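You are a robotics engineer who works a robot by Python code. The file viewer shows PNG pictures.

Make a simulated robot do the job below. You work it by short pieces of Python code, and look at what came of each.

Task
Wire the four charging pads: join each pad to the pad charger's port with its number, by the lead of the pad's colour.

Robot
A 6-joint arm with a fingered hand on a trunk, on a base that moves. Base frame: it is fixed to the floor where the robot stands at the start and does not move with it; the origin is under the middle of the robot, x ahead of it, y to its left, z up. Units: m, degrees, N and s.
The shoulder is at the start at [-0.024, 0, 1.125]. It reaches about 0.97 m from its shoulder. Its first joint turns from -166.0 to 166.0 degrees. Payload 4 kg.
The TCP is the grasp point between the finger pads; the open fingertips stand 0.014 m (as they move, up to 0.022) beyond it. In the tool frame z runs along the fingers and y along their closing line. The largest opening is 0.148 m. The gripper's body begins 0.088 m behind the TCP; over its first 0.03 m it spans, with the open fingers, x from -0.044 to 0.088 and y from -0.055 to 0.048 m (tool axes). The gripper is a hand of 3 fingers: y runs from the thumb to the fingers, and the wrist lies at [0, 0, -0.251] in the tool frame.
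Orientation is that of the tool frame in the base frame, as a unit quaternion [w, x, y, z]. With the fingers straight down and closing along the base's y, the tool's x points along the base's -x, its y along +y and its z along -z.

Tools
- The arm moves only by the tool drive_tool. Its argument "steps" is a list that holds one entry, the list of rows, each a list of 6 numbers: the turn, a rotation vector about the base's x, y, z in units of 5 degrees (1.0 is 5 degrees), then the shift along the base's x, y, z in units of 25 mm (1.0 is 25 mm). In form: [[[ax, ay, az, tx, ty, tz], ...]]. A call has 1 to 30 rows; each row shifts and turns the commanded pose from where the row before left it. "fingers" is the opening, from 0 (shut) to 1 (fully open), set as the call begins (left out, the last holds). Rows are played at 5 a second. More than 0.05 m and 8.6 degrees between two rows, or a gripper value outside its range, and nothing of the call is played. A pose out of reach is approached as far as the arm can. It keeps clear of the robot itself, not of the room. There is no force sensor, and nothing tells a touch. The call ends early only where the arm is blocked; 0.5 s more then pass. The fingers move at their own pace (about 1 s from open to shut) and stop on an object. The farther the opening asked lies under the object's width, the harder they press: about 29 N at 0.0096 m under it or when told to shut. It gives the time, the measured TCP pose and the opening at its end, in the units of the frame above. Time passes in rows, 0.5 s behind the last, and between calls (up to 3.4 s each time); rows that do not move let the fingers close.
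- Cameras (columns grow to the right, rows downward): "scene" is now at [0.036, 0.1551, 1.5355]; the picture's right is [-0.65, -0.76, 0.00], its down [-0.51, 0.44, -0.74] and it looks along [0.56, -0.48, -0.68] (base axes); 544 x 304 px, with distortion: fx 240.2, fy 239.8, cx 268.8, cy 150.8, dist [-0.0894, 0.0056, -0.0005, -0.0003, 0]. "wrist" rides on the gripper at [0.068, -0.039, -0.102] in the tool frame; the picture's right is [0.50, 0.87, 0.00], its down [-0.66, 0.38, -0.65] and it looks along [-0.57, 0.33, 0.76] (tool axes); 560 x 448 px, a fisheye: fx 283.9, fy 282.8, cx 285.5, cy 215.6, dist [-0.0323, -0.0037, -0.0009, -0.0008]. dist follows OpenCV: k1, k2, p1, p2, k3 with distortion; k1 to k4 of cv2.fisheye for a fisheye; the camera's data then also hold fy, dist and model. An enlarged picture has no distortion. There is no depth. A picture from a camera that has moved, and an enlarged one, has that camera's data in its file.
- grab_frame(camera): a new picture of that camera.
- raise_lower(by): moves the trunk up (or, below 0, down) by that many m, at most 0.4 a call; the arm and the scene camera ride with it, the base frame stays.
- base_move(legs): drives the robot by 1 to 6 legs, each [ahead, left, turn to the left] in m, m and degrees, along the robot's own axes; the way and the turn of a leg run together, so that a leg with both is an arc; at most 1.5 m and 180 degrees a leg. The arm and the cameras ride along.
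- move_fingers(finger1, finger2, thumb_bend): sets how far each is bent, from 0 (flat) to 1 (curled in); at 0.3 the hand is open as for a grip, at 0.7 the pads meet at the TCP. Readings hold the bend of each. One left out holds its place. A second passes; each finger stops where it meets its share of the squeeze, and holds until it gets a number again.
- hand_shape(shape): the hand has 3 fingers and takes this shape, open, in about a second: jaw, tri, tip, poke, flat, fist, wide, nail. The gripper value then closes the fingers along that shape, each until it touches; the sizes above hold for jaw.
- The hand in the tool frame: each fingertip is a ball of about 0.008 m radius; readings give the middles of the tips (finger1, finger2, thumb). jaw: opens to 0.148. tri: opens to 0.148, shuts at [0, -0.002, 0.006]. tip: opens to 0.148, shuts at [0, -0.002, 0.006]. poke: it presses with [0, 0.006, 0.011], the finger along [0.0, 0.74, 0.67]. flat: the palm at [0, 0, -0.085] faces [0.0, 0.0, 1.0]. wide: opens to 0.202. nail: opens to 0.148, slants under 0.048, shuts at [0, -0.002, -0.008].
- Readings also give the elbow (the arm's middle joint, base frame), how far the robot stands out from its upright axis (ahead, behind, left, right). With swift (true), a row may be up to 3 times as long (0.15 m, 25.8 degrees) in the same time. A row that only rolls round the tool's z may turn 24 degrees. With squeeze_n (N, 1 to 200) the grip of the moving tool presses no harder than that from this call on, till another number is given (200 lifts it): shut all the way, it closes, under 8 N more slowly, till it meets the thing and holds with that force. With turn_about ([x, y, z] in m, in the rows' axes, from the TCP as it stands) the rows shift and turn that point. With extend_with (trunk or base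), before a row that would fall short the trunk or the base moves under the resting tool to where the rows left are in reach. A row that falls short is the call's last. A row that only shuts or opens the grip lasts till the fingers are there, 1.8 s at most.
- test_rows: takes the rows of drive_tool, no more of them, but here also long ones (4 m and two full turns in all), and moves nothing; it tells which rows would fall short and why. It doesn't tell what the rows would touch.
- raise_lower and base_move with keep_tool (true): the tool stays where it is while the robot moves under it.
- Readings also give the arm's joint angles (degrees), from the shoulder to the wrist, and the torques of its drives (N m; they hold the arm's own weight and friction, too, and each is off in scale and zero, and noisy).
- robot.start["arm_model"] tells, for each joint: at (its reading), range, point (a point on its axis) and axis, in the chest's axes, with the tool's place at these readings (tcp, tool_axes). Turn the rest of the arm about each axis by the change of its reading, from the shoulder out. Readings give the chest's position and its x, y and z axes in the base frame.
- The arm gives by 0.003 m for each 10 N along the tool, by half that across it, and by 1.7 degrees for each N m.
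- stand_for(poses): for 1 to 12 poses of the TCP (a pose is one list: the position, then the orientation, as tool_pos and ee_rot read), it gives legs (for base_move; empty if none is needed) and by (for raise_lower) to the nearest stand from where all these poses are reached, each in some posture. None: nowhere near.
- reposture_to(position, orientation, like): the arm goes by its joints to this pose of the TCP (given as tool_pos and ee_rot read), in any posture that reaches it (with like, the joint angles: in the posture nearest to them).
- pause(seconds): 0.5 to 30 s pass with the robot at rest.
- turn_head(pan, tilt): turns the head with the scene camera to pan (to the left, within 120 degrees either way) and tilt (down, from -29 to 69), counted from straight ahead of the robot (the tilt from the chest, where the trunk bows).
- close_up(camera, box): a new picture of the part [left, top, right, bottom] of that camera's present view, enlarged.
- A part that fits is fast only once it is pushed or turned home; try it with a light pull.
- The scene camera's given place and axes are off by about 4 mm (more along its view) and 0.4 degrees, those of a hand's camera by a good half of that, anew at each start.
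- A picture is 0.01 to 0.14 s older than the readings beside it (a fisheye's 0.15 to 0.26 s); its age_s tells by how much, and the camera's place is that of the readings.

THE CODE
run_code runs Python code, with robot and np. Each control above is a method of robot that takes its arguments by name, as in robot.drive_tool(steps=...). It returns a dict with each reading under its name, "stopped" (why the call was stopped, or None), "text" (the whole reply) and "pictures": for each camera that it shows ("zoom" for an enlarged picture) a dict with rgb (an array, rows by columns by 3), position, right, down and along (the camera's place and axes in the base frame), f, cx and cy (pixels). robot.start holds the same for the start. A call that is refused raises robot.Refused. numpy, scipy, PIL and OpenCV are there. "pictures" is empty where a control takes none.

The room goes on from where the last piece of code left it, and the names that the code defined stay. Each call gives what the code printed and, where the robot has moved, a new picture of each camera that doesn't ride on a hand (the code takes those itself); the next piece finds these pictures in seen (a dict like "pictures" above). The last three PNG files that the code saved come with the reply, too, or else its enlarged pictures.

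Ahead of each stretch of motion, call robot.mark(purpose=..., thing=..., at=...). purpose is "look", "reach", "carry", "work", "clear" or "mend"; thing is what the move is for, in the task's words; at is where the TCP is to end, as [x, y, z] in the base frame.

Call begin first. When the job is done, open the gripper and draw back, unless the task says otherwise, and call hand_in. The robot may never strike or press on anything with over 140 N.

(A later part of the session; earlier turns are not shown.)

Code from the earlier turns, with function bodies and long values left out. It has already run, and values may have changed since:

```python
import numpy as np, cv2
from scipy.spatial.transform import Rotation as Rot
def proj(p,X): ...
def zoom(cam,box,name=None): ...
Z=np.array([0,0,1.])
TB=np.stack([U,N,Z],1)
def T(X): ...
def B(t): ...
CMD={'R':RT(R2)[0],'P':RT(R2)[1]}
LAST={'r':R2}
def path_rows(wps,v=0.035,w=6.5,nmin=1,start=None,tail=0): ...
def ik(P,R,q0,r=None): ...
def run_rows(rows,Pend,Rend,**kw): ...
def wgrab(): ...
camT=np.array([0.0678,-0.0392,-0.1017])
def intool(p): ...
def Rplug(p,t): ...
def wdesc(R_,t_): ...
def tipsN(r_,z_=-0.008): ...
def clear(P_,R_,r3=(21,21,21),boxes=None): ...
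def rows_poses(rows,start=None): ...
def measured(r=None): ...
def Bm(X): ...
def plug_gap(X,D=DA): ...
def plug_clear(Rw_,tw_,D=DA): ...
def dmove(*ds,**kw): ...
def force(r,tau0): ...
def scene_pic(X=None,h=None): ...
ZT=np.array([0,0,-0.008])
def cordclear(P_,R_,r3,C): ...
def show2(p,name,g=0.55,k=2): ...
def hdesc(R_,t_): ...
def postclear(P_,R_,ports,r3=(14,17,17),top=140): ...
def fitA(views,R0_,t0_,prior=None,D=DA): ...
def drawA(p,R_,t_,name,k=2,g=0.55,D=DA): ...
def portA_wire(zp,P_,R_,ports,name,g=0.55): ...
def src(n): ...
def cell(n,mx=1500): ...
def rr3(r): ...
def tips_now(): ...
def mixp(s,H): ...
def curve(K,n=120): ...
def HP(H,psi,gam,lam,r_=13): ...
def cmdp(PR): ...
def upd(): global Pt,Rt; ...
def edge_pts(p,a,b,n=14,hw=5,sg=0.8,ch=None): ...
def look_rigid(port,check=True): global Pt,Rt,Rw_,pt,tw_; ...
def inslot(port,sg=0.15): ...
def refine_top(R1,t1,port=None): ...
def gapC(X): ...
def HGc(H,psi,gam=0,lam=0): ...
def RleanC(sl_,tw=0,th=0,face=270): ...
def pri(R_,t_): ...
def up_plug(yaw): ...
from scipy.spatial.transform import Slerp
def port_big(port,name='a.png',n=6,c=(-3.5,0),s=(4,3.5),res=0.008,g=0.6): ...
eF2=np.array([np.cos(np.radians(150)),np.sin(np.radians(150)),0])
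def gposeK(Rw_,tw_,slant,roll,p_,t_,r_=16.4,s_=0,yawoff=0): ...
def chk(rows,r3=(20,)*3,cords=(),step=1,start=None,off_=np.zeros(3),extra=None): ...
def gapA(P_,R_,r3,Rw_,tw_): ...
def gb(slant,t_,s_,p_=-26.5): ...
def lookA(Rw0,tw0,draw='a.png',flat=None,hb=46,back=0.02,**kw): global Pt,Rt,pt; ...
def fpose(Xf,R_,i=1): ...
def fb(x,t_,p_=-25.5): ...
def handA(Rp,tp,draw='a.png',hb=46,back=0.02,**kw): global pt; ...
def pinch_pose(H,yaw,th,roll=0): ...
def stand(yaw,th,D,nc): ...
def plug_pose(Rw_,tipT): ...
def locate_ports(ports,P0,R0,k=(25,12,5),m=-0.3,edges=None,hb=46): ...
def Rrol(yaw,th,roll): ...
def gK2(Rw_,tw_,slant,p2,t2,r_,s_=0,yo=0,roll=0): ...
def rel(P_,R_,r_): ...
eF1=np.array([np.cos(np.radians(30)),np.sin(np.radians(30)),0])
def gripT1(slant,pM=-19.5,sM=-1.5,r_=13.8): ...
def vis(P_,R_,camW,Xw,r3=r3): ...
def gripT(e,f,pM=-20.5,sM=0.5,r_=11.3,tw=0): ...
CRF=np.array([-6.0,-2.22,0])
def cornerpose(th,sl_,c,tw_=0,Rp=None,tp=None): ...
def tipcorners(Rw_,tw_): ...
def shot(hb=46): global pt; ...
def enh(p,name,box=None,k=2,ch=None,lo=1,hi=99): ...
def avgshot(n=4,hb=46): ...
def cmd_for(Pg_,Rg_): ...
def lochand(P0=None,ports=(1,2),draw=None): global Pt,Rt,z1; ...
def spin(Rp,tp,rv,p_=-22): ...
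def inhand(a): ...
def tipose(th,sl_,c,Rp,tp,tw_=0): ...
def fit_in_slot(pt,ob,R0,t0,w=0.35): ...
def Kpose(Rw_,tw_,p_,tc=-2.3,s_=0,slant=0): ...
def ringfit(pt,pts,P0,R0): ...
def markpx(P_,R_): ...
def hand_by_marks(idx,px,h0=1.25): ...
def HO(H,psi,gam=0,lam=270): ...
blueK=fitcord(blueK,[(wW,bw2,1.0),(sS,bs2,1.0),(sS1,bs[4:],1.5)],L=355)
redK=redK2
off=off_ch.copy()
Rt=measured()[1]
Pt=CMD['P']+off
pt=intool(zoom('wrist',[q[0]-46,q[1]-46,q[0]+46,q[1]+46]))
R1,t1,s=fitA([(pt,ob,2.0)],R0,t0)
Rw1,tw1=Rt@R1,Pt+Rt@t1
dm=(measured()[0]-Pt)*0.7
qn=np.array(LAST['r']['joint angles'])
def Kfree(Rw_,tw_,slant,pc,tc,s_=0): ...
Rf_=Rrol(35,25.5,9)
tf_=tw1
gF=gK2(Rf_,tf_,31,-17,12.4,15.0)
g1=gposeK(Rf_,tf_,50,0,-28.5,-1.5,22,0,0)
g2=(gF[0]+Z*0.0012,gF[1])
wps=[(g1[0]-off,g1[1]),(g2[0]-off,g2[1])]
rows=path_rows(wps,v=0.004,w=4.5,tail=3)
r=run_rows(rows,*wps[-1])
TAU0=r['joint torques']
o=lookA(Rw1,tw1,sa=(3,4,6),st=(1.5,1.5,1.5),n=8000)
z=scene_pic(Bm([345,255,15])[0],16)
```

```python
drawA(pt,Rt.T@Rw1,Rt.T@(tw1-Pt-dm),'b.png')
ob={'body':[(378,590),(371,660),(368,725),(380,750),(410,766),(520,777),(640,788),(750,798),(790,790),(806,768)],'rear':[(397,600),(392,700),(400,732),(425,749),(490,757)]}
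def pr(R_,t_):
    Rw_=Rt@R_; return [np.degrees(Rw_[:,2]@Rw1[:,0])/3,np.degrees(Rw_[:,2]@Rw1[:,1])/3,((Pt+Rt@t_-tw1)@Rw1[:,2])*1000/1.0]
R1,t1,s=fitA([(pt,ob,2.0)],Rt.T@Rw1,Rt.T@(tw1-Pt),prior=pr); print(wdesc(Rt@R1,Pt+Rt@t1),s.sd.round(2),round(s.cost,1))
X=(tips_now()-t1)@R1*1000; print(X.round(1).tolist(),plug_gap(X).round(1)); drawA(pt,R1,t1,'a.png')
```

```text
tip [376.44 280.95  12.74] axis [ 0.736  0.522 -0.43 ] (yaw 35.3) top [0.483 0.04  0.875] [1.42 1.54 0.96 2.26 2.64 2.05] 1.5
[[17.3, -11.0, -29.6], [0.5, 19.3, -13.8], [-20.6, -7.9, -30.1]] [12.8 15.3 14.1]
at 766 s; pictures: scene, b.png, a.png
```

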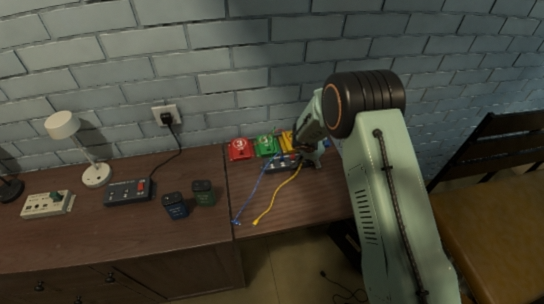

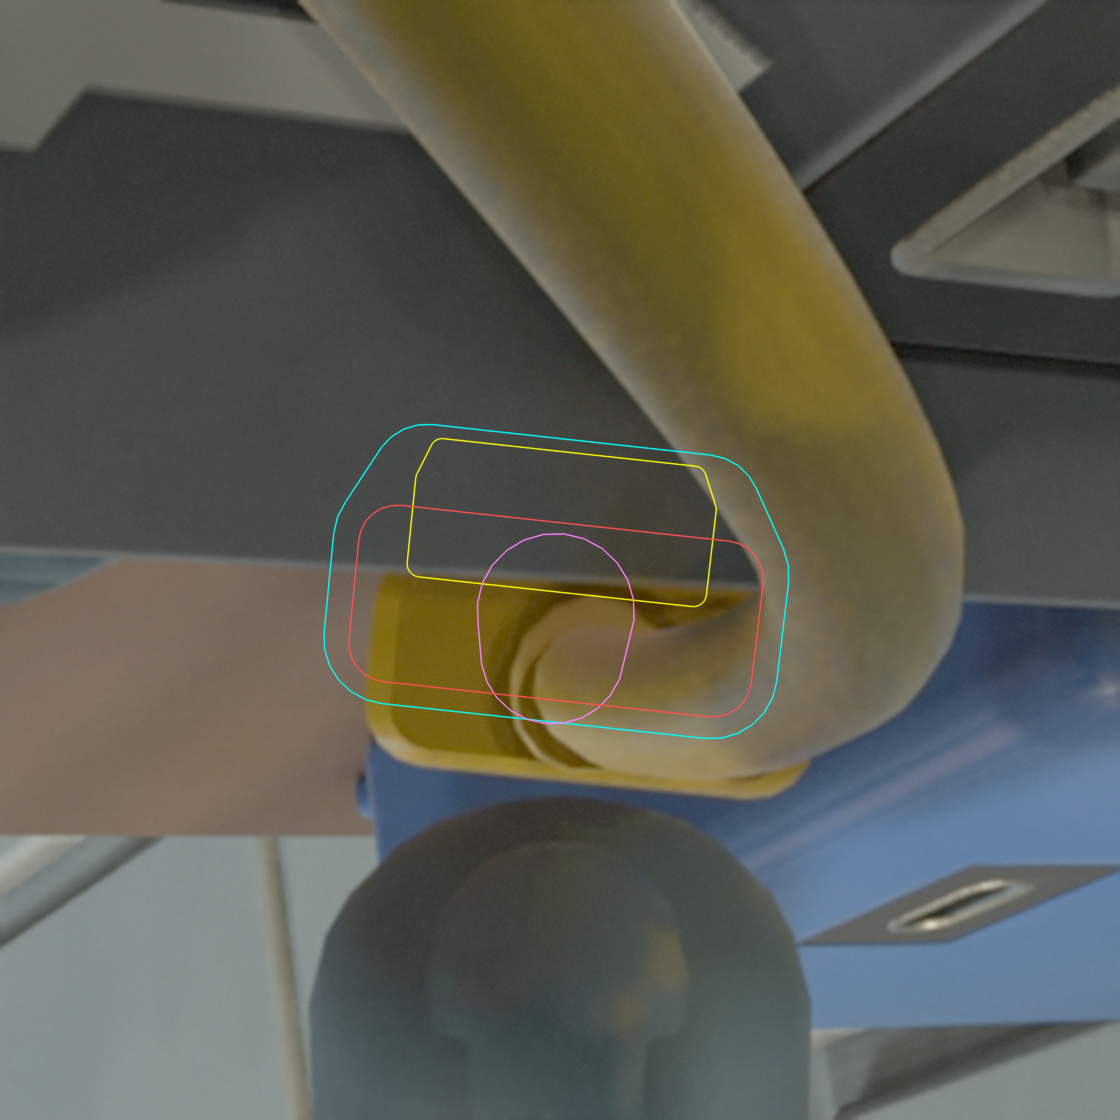

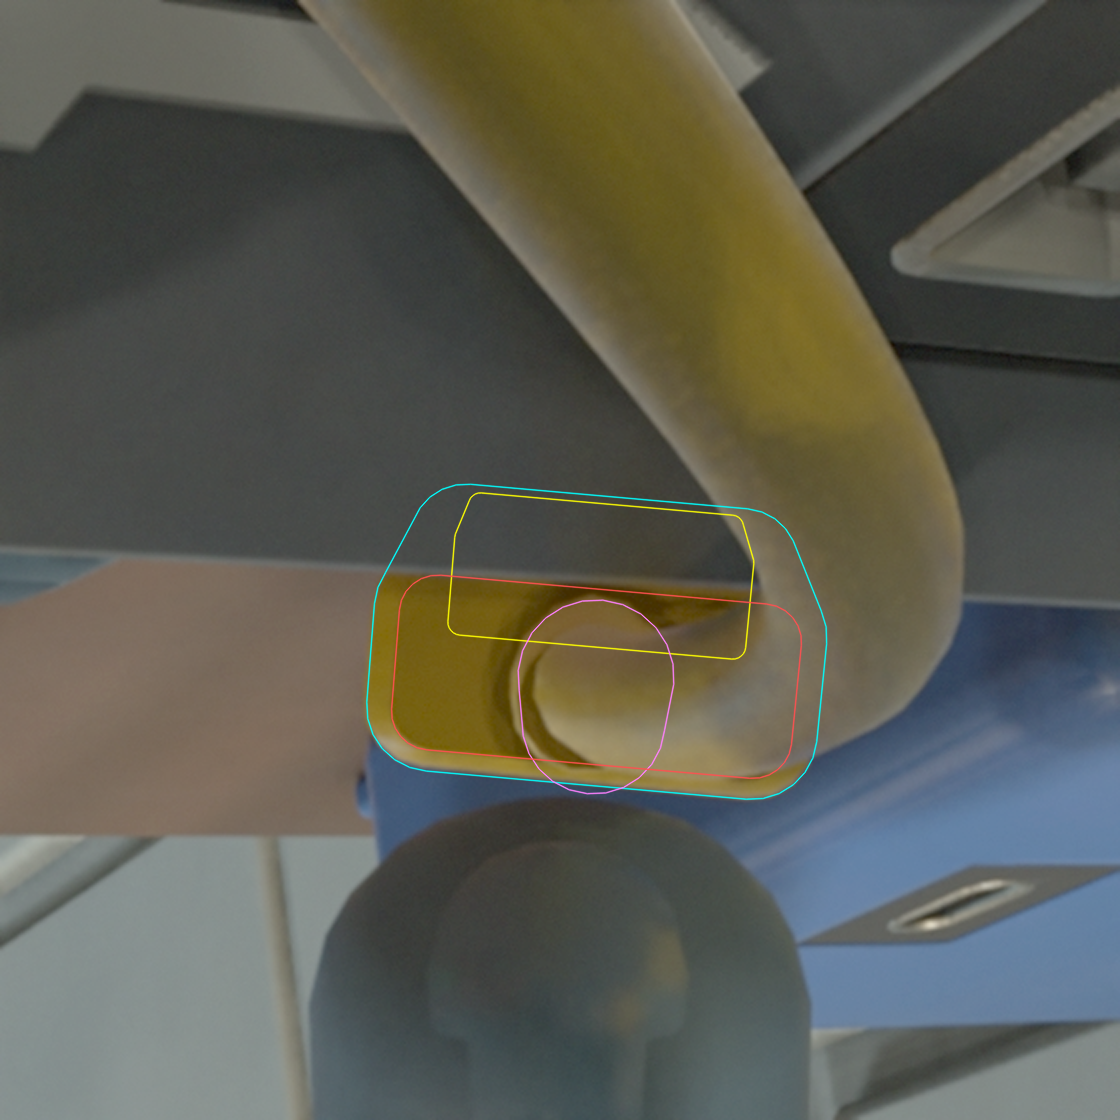

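```python
Rw2,tw2=Rt@R1,Pt+Rt@t1
d=(Rw2@np.array([1.0,-0.6,0]))@TB; print(d)
r=dmove(d*[1,1,0.5],d*[0,0,0.5]+[0,0,-0.4],fingers=0.02,squeeze_n=5,tail=5); print(rr3(r),(force(r,TAU0)@TB).round(1))
Rt=measured()[1]; Pt=CMD['P']+off
q=proj(intool(wgrab()),np.array([0,0,-0.010]))[0]; pt=intool(zoom('wrist',[q[0]-46,q[1]-46,q[0]+46,q[1]+46])); show2(pt,'a.png',0.55,2); show2(wgrab(),'b.png',0.7,2)
```

```text
[-0.7636  0.8282 -0.3019]
t 767.6 tcp(T) [362.2517 271.6536  14.6   ] err mm(T) [1.7695 1.0464 1.1192] rot err [ 0.0423  0.2096 -0.3502] stopped None
 bend [0.74, 0.73, 0.6] tips [[0.0102, 0.0052, -0.0103], [-0.0109, 0.0066, -0.0088], [-0.0003, -0.0135, -0.01]] 
 q [2.4, 49.2, 0.0, 92.3, -77.6, 23.3, 70.6] tau [1.68, -22.44, 0.43, -4.75, -0.22, 0.05, -0.08]
[11.4 12.7 13.5] [ 0.9 -0.3  1.3]
at 769 s; pictures: scene, a.png, b.png
```

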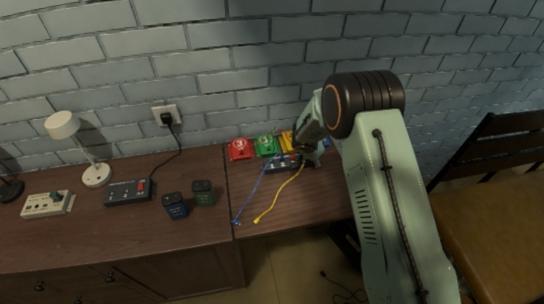

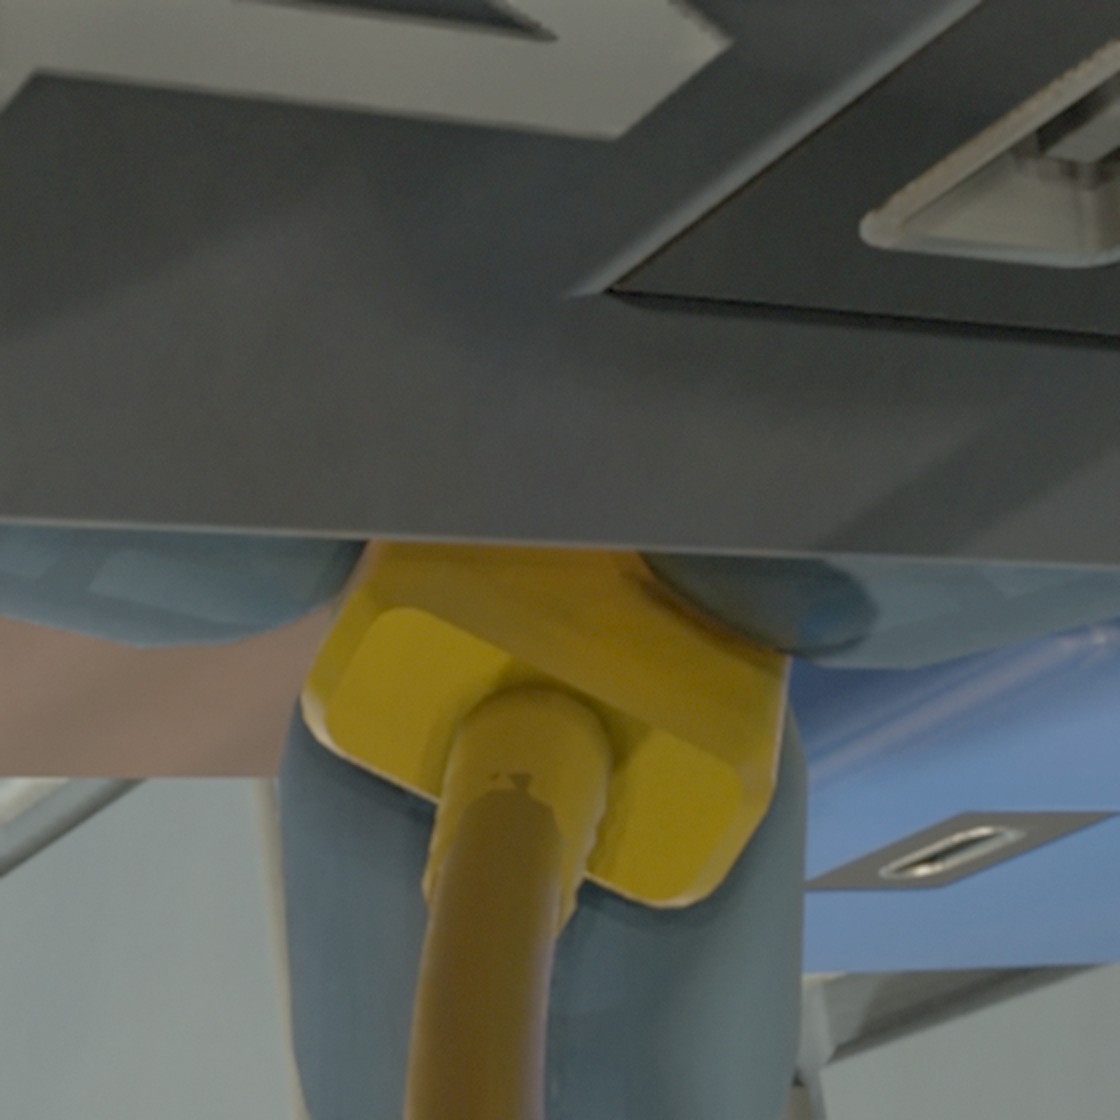

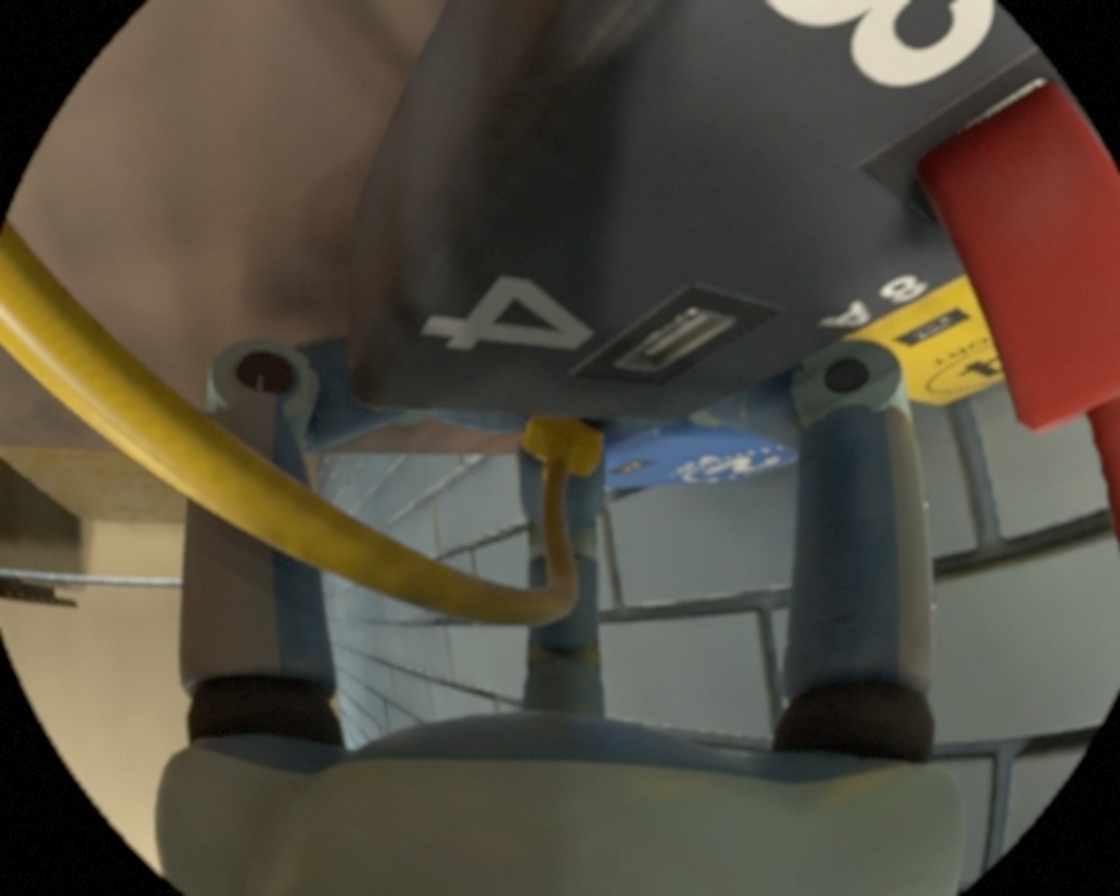

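```python
ob={'body':[(360,570),(335,620),(312,670),(302,700),(308,728),(335,756),(400,784),(610,890),(655,908),(690,904),(715,885),(750,835),(773,785),(783,720),(788,670)],'rear':[(328,705),(350,660),(380,620),(405,606),(440,618),(500,650),(660,728),(720,762),(742,795),(735,830),(705,885)],'rel':[(445,770),(432,850),(607,790),(585,870)]}
eTh=np.array([0,-1.,0]); best=[]
for sl_ in (5,18):
    ax=np.array([0,0,1.])*np.cos(np.radians(sl_))+eF2*np.sin(np.radians(sl_)); nrm=np.array([-1.,0,0]); nrm=nrm-ax*(nrm@ax); nrm/=np.linalg.norm(nrm)
    Rp=Rplug(ax,nrm); tp=ZT+np.array([0,0.005,0])+ax*0.023
    R1,t1,s=fitA([(pt,ob,2.0)],Rp,tp); print(hdesc(R1,t1),wdesc(Rt@R1,Pt+Rt@t1),s.sd.round(2),round(s.cost,1)); best.append((s.cost,R1,t1))
_,R1,t1=min(best,key=lambda x:x[0])
X=(tips_now()-t1)@R1*1000; print(X.round(1).tolist(),plug_gap(X).round(1)); drawA(pt,R1,t1,'a.png'); print(eF2,eF1)
```

```text
tool tip [-4.84  6.27 11.12] axis tilt x -8.48 y 12.61 normal az 176.6 tip [369.06 279.96   9.84] axis [ 0.515  0.552 -0.656] (yaw 47.0) top [ 0.827 -0.12   0.549] [0.88 0.47 0.41 0.6  1.28 0.78] 6.3
tool tip [-4.84  6.27 11.12] axis tilt x -8.48 y 12.61 normal az 176.6 tip [369.06 279.96   9.84] axis [ 0.515  0.552 -0.656] (yaw 47.0) top [ 0.827 -0.12   0.549] [0.88 0.47 0.41 0.57 1.3  0.78] 6.3
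[[5.3, -10.2, -21.3], [4.2, 10.6, -18.1], [-13.3, -1.5, -23.8]] [6.3 6.6 5.6]
[-0.866  0.5    0.   ] [0.866 0.5   0.   ]
at 769 s; pictures: scene, a.png
```

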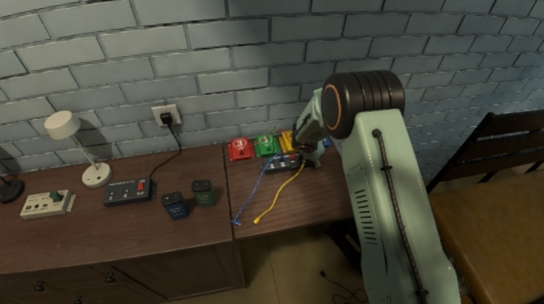

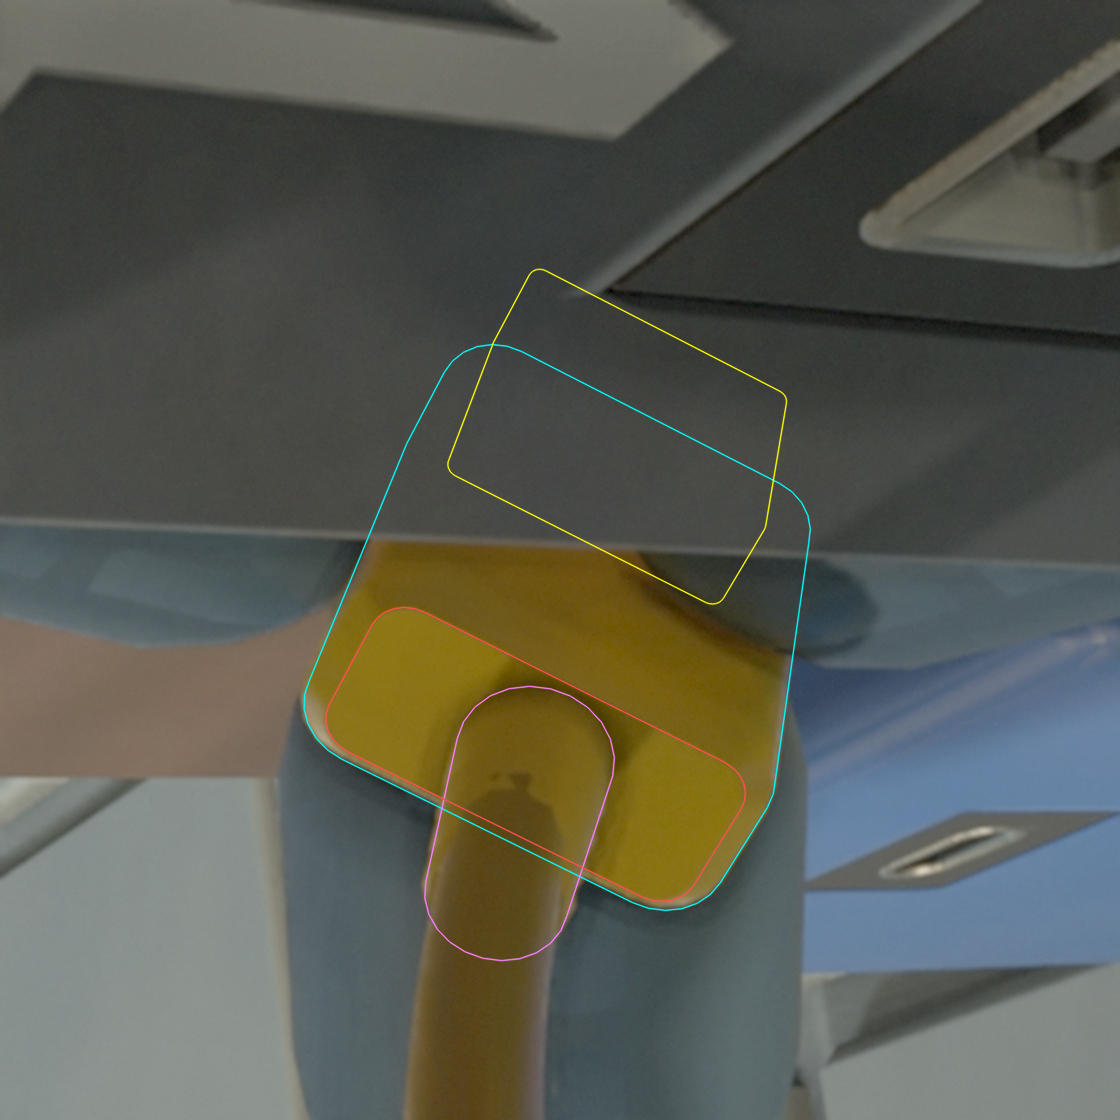

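```python
RpA,tpA=R1,t1+R1[:,2]*0.0007; PN=4; r3=(11.4,12.7,13.5)
print(CRF); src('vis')
qn=np.array([5,50,0,75,0,48,-95.])
for th,sl_,c in ((15,-10,[5,-1.3,1.5]),(12,-5,[5.95,-1.75,-1.5]),(15,10,[5,-1.3,3.5]),(0,0,[6,-2.2,-2]),(0,0,[6,-2.2,-7])):
    P_,R_=cornerpose(th,sl_,c); Rw_=R_@RpA; tw_=P_+R_@tpA; q,e=ik(P_,R_,qn)
    camW=P_+R_@camT
    pts=[tw_+Rw_@np.array(c_)/1000 for c_ in ([6,-2.2,0],[0,-2.2,0],[-6,-2.2,0])]
    print(th,sl_,(-R_[:,2]@TB).round(2),'f1',((R_@eF1)@TB).round(2),clear(P_,R_,r3).get('charger'),postclear(P_,R_,[3],r3,70),cordclear(P_,R_,r3,curve(redK)),q.round(0),round(e,4),[vis(P_,R_,camW,x,r3) for x in pts],(T(camW)*1000).round(0))
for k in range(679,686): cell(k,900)
```

```text
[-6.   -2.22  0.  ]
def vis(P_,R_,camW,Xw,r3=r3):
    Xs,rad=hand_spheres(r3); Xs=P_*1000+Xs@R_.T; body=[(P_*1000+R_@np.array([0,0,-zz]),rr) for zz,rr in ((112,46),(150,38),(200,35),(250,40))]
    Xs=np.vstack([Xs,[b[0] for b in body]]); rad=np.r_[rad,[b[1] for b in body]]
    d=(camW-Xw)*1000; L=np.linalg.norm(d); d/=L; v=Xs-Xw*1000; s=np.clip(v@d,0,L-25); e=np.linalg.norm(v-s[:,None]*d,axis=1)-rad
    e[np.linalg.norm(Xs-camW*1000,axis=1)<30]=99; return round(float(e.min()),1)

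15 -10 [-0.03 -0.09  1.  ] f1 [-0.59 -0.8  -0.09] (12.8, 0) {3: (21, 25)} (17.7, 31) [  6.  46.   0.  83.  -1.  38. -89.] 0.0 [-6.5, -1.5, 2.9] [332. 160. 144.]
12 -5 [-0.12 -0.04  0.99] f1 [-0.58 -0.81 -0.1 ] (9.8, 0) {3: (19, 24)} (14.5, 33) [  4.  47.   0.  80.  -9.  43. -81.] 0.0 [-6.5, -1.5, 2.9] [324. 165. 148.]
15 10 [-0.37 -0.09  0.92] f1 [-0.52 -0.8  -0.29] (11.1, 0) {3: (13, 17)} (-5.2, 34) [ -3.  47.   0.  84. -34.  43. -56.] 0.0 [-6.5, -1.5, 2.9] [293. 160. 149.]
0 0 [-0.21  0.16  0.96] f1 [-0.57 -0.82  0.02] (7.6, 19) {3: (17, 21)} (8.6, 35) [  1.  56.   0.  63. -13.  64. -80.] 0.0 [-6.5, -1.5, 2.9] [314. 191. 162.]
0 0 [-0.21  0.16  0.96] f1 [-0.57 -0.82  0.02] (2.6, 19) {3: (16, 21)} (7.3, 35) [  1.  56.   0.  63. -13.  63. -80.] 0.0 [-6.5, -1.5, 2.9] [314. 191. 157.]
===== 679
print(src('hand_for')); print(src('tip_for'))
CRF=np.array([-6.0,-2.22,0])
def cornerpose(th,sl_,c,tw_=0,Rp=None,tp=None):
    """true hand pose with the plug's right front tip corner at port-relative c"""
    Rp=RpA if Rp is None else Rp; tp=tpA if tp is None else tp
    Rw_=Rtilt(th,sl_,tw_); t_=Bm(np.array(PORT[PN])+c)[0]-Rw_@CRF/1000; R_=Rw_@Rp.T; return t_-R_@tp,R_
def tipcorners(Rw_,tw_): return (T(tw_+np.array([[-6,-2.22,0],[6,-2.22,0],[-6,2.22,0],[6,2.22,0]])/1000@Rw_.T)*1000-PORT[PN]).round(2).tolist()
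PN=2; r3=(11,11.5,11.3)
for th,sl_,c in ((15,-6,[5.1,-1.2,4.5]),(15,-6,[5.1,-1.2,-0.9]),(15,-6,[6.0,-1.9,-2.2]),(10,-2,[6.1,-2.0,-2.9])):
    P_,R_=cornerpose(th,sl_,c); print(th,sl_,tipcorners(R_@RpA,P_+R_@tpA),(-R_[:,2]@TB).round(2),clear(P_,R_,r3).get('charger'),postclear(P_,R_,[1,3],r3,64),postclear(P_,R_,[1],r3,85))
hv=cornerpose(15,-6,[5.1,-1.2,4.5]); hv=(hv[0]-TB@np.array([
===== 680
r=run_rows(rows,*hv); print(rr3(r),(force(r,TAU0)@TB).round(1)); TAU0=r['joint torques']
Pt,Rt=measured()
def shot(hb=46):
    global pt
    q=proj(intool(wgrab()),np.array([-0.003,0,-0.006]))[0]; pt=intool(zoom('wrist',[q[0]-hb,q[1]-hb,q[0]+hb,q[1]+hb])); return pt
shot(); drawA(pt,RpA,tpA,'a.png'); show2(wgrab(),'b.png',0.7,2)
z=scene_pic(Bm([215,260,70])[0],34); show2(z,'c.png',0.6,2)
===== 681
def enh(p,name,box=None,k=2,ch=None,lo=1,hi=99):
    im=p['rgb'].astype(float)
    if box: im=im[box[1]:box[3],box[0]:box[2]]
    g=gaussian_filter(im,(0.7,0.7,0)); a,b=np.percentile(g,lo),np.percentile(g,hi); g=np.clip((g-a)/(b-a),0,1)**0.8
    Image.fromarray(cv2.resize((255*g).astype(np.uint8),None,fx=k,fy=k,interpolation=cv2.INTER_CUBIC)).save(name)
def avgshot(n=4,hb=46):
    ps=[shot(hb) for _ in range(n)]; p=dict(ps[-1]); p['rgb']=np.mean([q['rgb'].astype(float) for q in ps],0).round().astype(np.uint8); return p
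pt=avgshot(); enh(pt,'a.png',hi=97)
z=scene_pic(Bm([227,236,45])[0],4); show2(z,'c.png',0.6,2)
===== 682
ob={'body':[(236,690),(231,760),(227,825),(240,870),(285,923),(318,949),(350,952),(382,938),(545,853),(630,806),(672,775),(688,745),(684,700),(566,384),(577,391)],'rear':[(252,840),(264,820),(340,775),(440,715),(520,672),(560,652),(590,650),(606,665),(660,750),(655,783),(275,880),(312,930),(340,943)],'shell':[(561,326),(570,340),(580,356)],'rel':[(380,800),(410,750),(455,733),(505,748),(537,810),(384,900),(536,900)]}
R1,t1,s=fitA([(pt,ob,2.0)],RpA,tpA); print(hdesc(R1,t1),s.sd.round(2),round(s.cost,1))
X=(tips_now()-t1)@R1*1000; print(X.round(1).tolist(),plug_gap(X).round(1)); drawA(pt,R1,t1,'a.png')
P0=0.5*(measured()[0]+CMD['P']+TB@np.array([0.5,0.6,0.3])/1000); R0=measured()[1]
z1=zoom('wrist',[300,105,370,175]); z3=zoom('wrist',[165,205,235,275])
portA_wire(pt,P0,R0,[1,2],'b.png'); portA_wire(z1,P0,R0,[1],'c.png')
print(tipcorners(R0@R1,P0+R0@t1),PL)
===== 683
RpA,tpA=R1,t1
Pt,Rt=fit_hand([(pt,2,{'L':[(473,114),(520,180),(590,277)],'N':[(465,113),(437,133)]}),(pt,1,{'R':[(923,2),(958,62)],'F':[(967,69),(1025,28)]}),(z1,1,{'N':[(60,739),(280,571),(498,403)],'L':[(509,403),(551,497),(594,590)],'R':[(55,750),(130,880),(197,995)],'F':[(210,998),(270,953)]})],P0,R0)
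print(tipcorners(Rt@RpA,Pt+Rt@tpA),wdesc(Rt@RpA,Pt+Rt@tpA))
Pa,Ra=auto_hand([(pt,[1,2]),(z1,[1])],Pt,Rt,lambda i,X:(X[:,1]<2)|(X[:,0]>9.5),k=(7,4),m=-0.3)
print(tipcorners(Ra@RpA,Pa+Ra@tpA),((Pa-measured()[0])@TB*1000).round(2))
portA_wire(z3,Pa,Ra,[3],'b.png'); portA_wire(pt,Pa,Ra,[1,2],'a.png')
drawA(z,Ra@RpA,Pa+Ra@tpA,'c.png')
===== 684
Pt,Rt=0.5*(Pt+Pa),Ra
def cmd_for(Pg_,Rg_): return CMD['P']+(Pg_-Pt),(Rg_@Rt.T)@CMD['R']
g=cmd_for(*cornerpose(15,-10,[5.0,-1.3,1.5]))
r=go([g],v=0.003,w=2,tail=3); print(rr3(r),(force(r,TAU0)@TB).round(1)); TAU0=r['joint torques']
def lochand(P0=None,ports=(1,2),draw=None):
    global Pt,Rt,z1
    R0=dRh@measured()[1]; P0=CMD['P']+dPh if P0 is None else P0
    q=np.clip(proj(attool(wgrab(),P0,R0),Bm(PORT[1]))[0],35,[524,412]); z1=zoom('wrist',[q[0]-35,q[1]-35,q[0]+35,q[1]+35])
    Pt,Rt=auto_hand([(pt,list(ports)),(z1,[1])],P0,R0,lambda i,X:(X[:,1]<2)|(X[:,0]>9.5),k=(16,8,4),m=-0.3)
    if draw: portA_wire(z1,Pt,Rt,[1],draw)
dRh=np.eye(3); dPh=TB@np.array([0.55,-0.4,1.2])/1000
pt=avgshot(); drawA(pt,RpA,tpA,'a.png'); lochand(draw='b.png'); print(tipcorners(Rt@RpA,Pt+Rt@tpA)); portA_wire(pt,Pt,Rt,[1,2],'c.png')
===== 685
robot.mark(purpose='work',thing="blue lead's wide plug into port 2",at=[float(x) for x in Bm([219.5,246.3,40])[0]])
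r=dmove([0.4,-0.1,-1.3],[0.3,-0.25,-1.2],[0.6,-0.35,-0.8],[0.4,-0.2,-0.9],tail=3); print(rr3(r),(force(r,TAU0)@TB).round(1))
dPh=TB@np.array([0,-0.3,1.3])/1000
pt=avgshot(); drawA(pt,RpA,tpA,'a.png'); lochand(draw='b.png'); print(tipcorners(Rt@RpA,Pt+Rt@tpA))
at 769 s; pictures: none, as the robot has not moved
```

```python
H1=T(CMD['P']+CMD['R']@ZT)*1000; print(H1,((CMD['R']@eF1)@TB).round(2),(-CMD['R'][:,2]@TB).round(2))
hv=cornerpose(15,-10,[5.0,-1.3,5.5]); hv=(hv[0]-off,hv[1]); Hh=T(hv[0]+hv[1]@ZT)*1000; print(Hh)
sl=Slerp([0,1],Rot.from_matrix([CMD['R'],hv[1]]))
wps=[mixp(0.04,H1+[2,0,13]),mixp(0.25,[358,261,54]),mixp(0.55,[343,250,70]),mixp(0.88,[314,241,70]),hv]
rows=path_rows(wps,v=0.010,w=5.5,tail=3)
chk(rows,r3,[redK,blueK],off_=off,step=1,extra=lambda P_,R_:(plug_clear(R_@RpA,P_+R_@tpA)))
```

```text
[357.2171 267.534   20.1061] [-0.82  0.55 -0.15] [-0.41 -0.38  0.83]
[303.8459 239.8207  59.2949]
[358. 267.  25.] {'charger': (1.3, 5), 'pad4': (10.1, 5), 'flangeR': (9.9, 43), 'table': 8.2} [(15.7, 18), (35.7, 62)] [  2.  49.   0.  93. -78.  23.  69.] {}
[359. 267.  33.] {'charger': (0.4, 5), 'pad4': (14.9, 5), 'table': 16.5} [(19.0, 18), (41.4, 62)] [  3.  48.   0.  93. -75.  22.  64.] {}
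[359. 266.  40.] {'charger': (0.7, 5), 'table': 24.5} [(21.9, 17), (49.0, 62)] [  4.  46.   0.  94. -72.  20.  56.] {}
[359. 264.  46.] {'charger': (3.0, 5), 'table': 31.7} [(24.0, 16), (57.3, 62)] [  4.  45.   0.  94. -67.  18.  45.] {}
[358. 262.  51.] {'charger': (7.5, 5), 'table': 38.7} [(25.7, 15), (65.0, 17)] [  5.  44.   0.  95. -60.  17.  33.] {}
[357. 260.  56.] {'charger': (11.9, 5), 'table': 44.2} [(25.5, 12), (65.2, 12)] [  6.  43.   0.  95. -52.  16.  20.] {}
[354. 258.  60.] {'table': 48.1} [(22.7, 12), (62.8, 12)] [  6.  42.   0.  95. -43.  16.   6.] {}
[351. 256.  63.] {'table': 51.5} [(21.3, 12), (61.0, 12)] [  7.  42.   0.  95. -34.  16.  -8.] {}
[348. 254.  66.] {'table': 54.6} [(21.5, 12), (59.9, 12)] [  7.  41.   0.  94. -26.  17. -22.] {}
[345. 251.  69.] {'table': 57.7} [(23.2, 12), (59.5, 12)] [  7.  41.   0.  94. -19.  19. -33.] {}
[341. 249.  71.] {'table': 59.7} [(25.1, 12), (58.9, 12)] [  8.  41.   0.  93. -13.  21. -44.] {}
[336. 248.  71.] {'table': 60.2} [(26.6, 12), (57.6, 12)] [  8.  41.   0.  92.  -9.  23. -52.] {}
[331. 246.  71.] {'table': 60.3} [(28.6, 12), (56.5, 12)] [  7.  41.   0.  91.  -6.  25. -60.] {}
[326. 244.  71.] {'table': 60.5} [(30.4, 5), (55.8, 12)] [  7.  42.   0.  90.  -4.  28. -66.] {}
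[321. 243.  71.] {'table': 60.7} [(29.3, 5), (55.5, 12)] [  7.  42.   0.  88.  -3.  30. -72.] {}
[315. 241.  71.] {'table': 60.2} [(28.7, 5), (55.4, 12)] [  7.  43.   0.  87.  -2.  33. -78.] {}
[310. 240.  67.] {'table': 57.1} [(28.2, 5), (55.3, 12)] [  6.  44.   0.  86.  -1.  36. -83.] {'charger': 12.4}
[306. 240.  63.] {'table': 52.8} [(20.8, 31), (55.5, 12)] [  6.  45.   0.  84.  -1.  38. -87.] {'charger': 7.7}
[304. 240.  60.] {'table': 50.8} [(17.3, 31), (55.6, 12)] [  6.  45.   0.  83.  -1.  39. -89.] {'charger': 5.5}
rows 22 bad 0
at 769 s; pictures: none, as the robot has not moved
```

```python
wps=[mixp(0.03,H1+[4.5,2,12]),mixp(0.22,[362,264,54]),mixp(0.55,[344,251,69]),mixp(0.88,[314,241,69]),hv]
rows=path_rows(wps,v=0.010,w=5.8,tail=3)
print([clear(P_+off,R_,r3).get('charger') for P_,R_ in rows_poses(rows)][:7],len(rows))
robot.mark(purpose='carry',thing='wide plug of the yellow lead to port 4',at=[float(x) for x in hv[0]])
r=run_rows(rows,*hv,fingers=0.02,squeeze_n=8); TAU0=r['joint torques']; print(rr3(r))
Pt,Rt=measured(); pt=avgshot(); show2(pt,'a.png',0.55,2); show2(wgrab(),'b.png',0.7,2)
z=scene_pic(Bm([200,170,50])[0],70); show2(z,'c.png',0.6,2)
```

```text
[(2.2, 5), (2.7, 5), (3.5, 5), (6.2, 5), (10.6, 5), (13.9, 5), None] 21
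t 772.9 tcp(T) [304.7613 240.7968  51.    ] err mm(T) [ 0.6431  0.2448 -0.333 ] rot err [-0.0854 -0.1911 -0.6028] stopped None
 bend [0.74, 0.73, 0.6] tips [[0.0102, 0.0052, -0.0103], [-0.0109, 0.0066, -0.0088], [-0.0003, -0.0135, -0.01]] 
 q [5.7, 45.2, 0.0, 82.9, -1.3, 39.0, -87.9] tau [1.61, -23.47, 0.62, -5.56, -0.06, -0.4, -0.06]
[11.4 12.7 13.5]
at 773 s; pictures: scene, a.png, b.png, c.png
```

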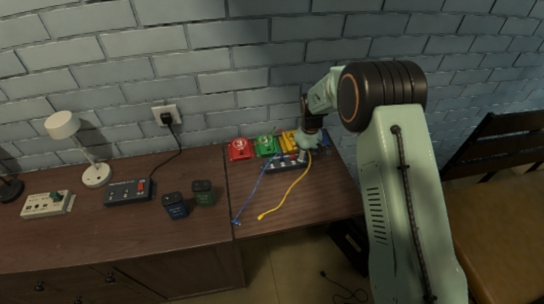

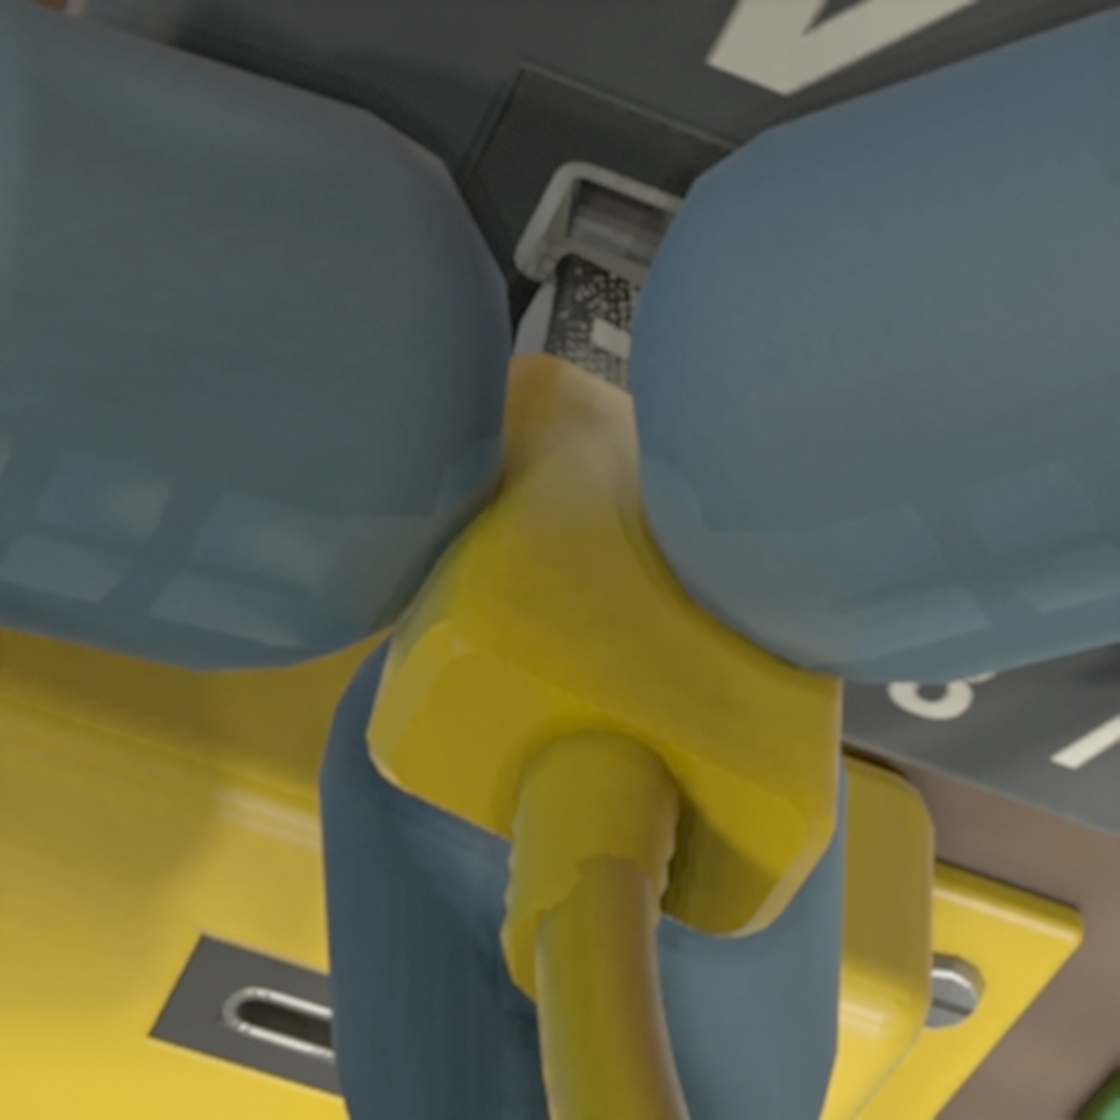

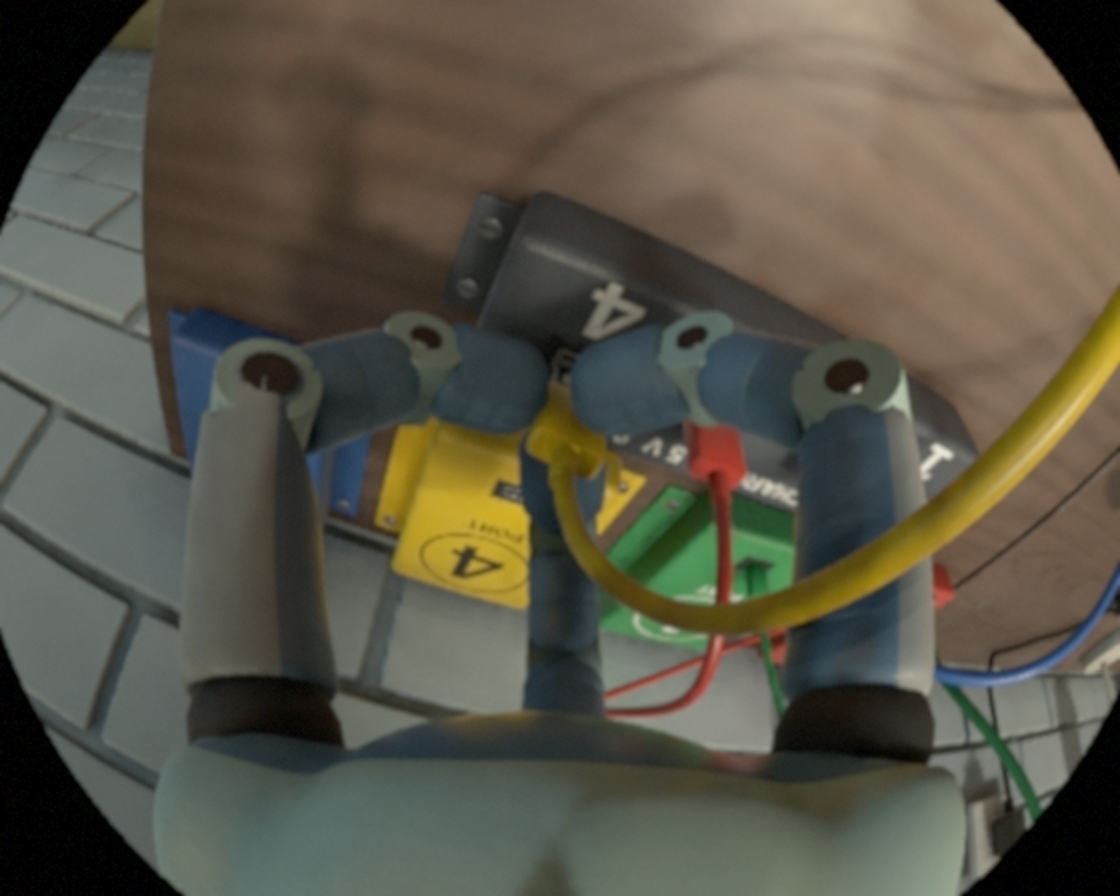

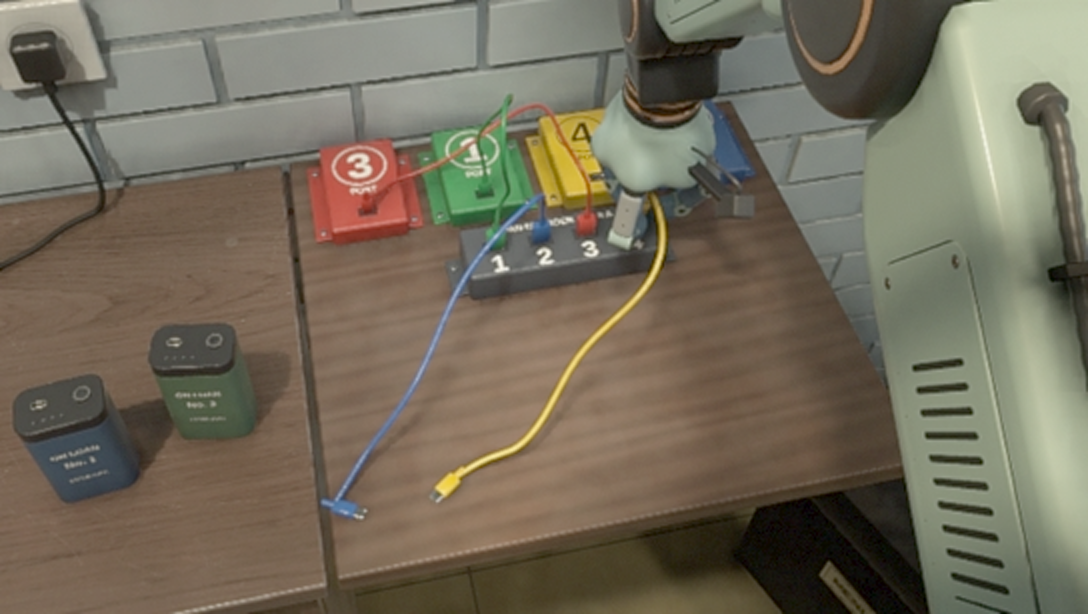

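```python
ob={'body':[(368,735),(375,700),(388,650),(378,772),(400,790),(500,835),(680,920),(720,936),(750,930),(790,890),(830,830),(838,780),(840,700),(545,353),(590,375),(630,393),(511,370),(505,430)],'rear':[(395,738),(420,690),(445,660),(470,652),(540,685),(700,765),(790,812),(804,835),(788,872)],'shell':[(578,254),(600,264),(635,282),(560,262),(540,288),(522,320)],'rel':[(515,830),(505,910),(677,820),(665,890)]}
R1,t1,s=fitA([(pt,ob,2.0)],RpA,tpA); print(hdesc(R1,t1),'|',hdesc(RpA,tpA),s.sd.round(2),round(s.cost,1))
X=(tips_now()-t1)@R1*1000; print(X.round(1).tolist(),plug_gap(X).round(1)); drawA(pt,R1,t1,'a.png')
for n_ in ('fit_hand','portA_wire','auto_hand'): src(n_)
portA_wire(pt,Pt,Rt,[4],'b.png'); enh(pt,'c.png',box=[210,15,380,215],k=6,hi=97)
```

```text
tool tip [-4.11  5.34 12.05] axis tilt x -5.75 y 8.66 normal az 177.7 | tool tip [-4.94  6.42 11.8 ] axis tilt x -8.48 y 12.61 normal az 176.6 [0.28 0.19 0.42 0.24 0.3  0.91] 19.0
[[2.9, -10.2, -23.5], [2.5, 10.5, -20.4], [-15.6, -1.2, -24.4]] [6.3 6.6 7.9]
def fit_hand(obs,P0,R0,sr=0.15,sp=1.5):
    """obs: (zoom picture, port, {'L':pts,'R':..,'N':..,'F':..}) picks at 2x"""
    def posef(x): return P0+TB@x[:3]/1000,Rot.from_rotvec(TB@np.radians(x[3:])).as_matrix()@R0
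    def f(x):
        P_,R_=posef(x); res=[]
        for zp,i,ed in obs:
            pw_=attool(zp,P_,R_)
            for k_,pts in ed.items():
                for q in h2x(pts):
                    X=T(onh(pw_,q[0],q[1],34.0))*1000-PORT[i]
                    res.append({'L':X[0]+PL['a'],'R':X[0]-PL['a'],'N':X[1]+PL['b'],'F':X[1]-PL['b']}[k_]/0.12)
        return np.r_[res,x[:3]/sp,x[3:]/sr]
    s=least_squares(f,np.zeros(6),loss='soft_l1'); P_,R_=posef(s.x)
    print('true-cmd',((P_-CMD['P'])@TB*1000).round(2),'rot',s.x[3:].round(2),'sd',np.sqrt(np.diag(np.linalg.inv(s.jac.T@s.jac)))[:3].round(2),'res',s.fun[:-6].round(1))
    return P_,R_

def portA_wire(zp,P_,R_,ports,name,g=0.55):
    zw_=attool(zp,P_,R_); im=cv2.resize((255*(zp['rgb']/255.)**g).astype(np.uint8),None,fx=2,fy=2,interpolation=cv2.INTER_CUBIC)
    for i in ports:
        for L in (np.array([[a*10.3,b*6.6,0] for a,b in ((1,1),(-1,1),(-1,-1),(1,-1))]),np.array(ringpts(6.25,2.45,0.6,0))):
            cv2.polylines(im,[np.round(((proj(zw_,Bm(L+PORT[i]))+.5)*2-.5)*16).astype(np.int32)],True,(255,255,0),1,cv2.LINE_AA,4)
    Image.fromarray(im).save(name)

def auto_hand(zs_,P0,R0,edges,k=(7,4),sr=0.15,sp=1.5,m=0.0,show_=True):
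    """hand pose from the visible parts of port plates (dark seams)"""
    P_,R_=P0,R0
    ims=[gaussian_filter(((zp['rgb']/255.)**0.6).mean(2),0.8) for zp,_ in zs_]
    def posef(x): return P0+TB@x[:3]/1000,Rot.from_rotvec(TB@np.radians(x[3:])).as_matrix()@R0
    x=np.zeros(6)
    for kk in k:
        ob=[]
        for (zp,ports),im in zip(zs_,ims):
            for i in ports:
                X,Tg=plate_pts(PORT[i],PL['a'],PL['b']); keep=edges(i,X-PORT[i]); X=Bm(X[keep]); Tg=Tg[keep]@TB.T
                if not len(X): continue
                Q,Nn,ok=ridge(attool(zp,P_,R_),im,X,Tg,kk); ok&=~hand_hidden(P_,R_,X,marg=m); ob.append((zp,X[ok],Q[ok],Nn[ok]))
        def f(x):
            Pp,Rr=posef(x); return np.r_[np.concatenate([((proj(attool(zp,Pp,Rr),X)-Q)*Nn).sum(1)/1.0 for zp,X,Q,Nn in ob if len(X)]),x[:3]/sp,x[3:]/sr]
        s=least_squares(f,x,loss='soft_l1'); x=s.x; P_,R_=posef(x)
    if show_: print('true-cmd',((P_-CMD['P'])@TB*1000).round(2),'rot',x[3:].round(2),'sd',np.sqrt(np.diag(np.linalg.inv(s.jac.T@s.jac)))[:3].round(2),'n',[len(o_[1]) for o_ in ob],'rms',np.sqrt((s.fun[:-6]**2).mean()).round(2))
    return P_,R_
at 773 s; pictures: scene, a.png, b.png, c.png
```

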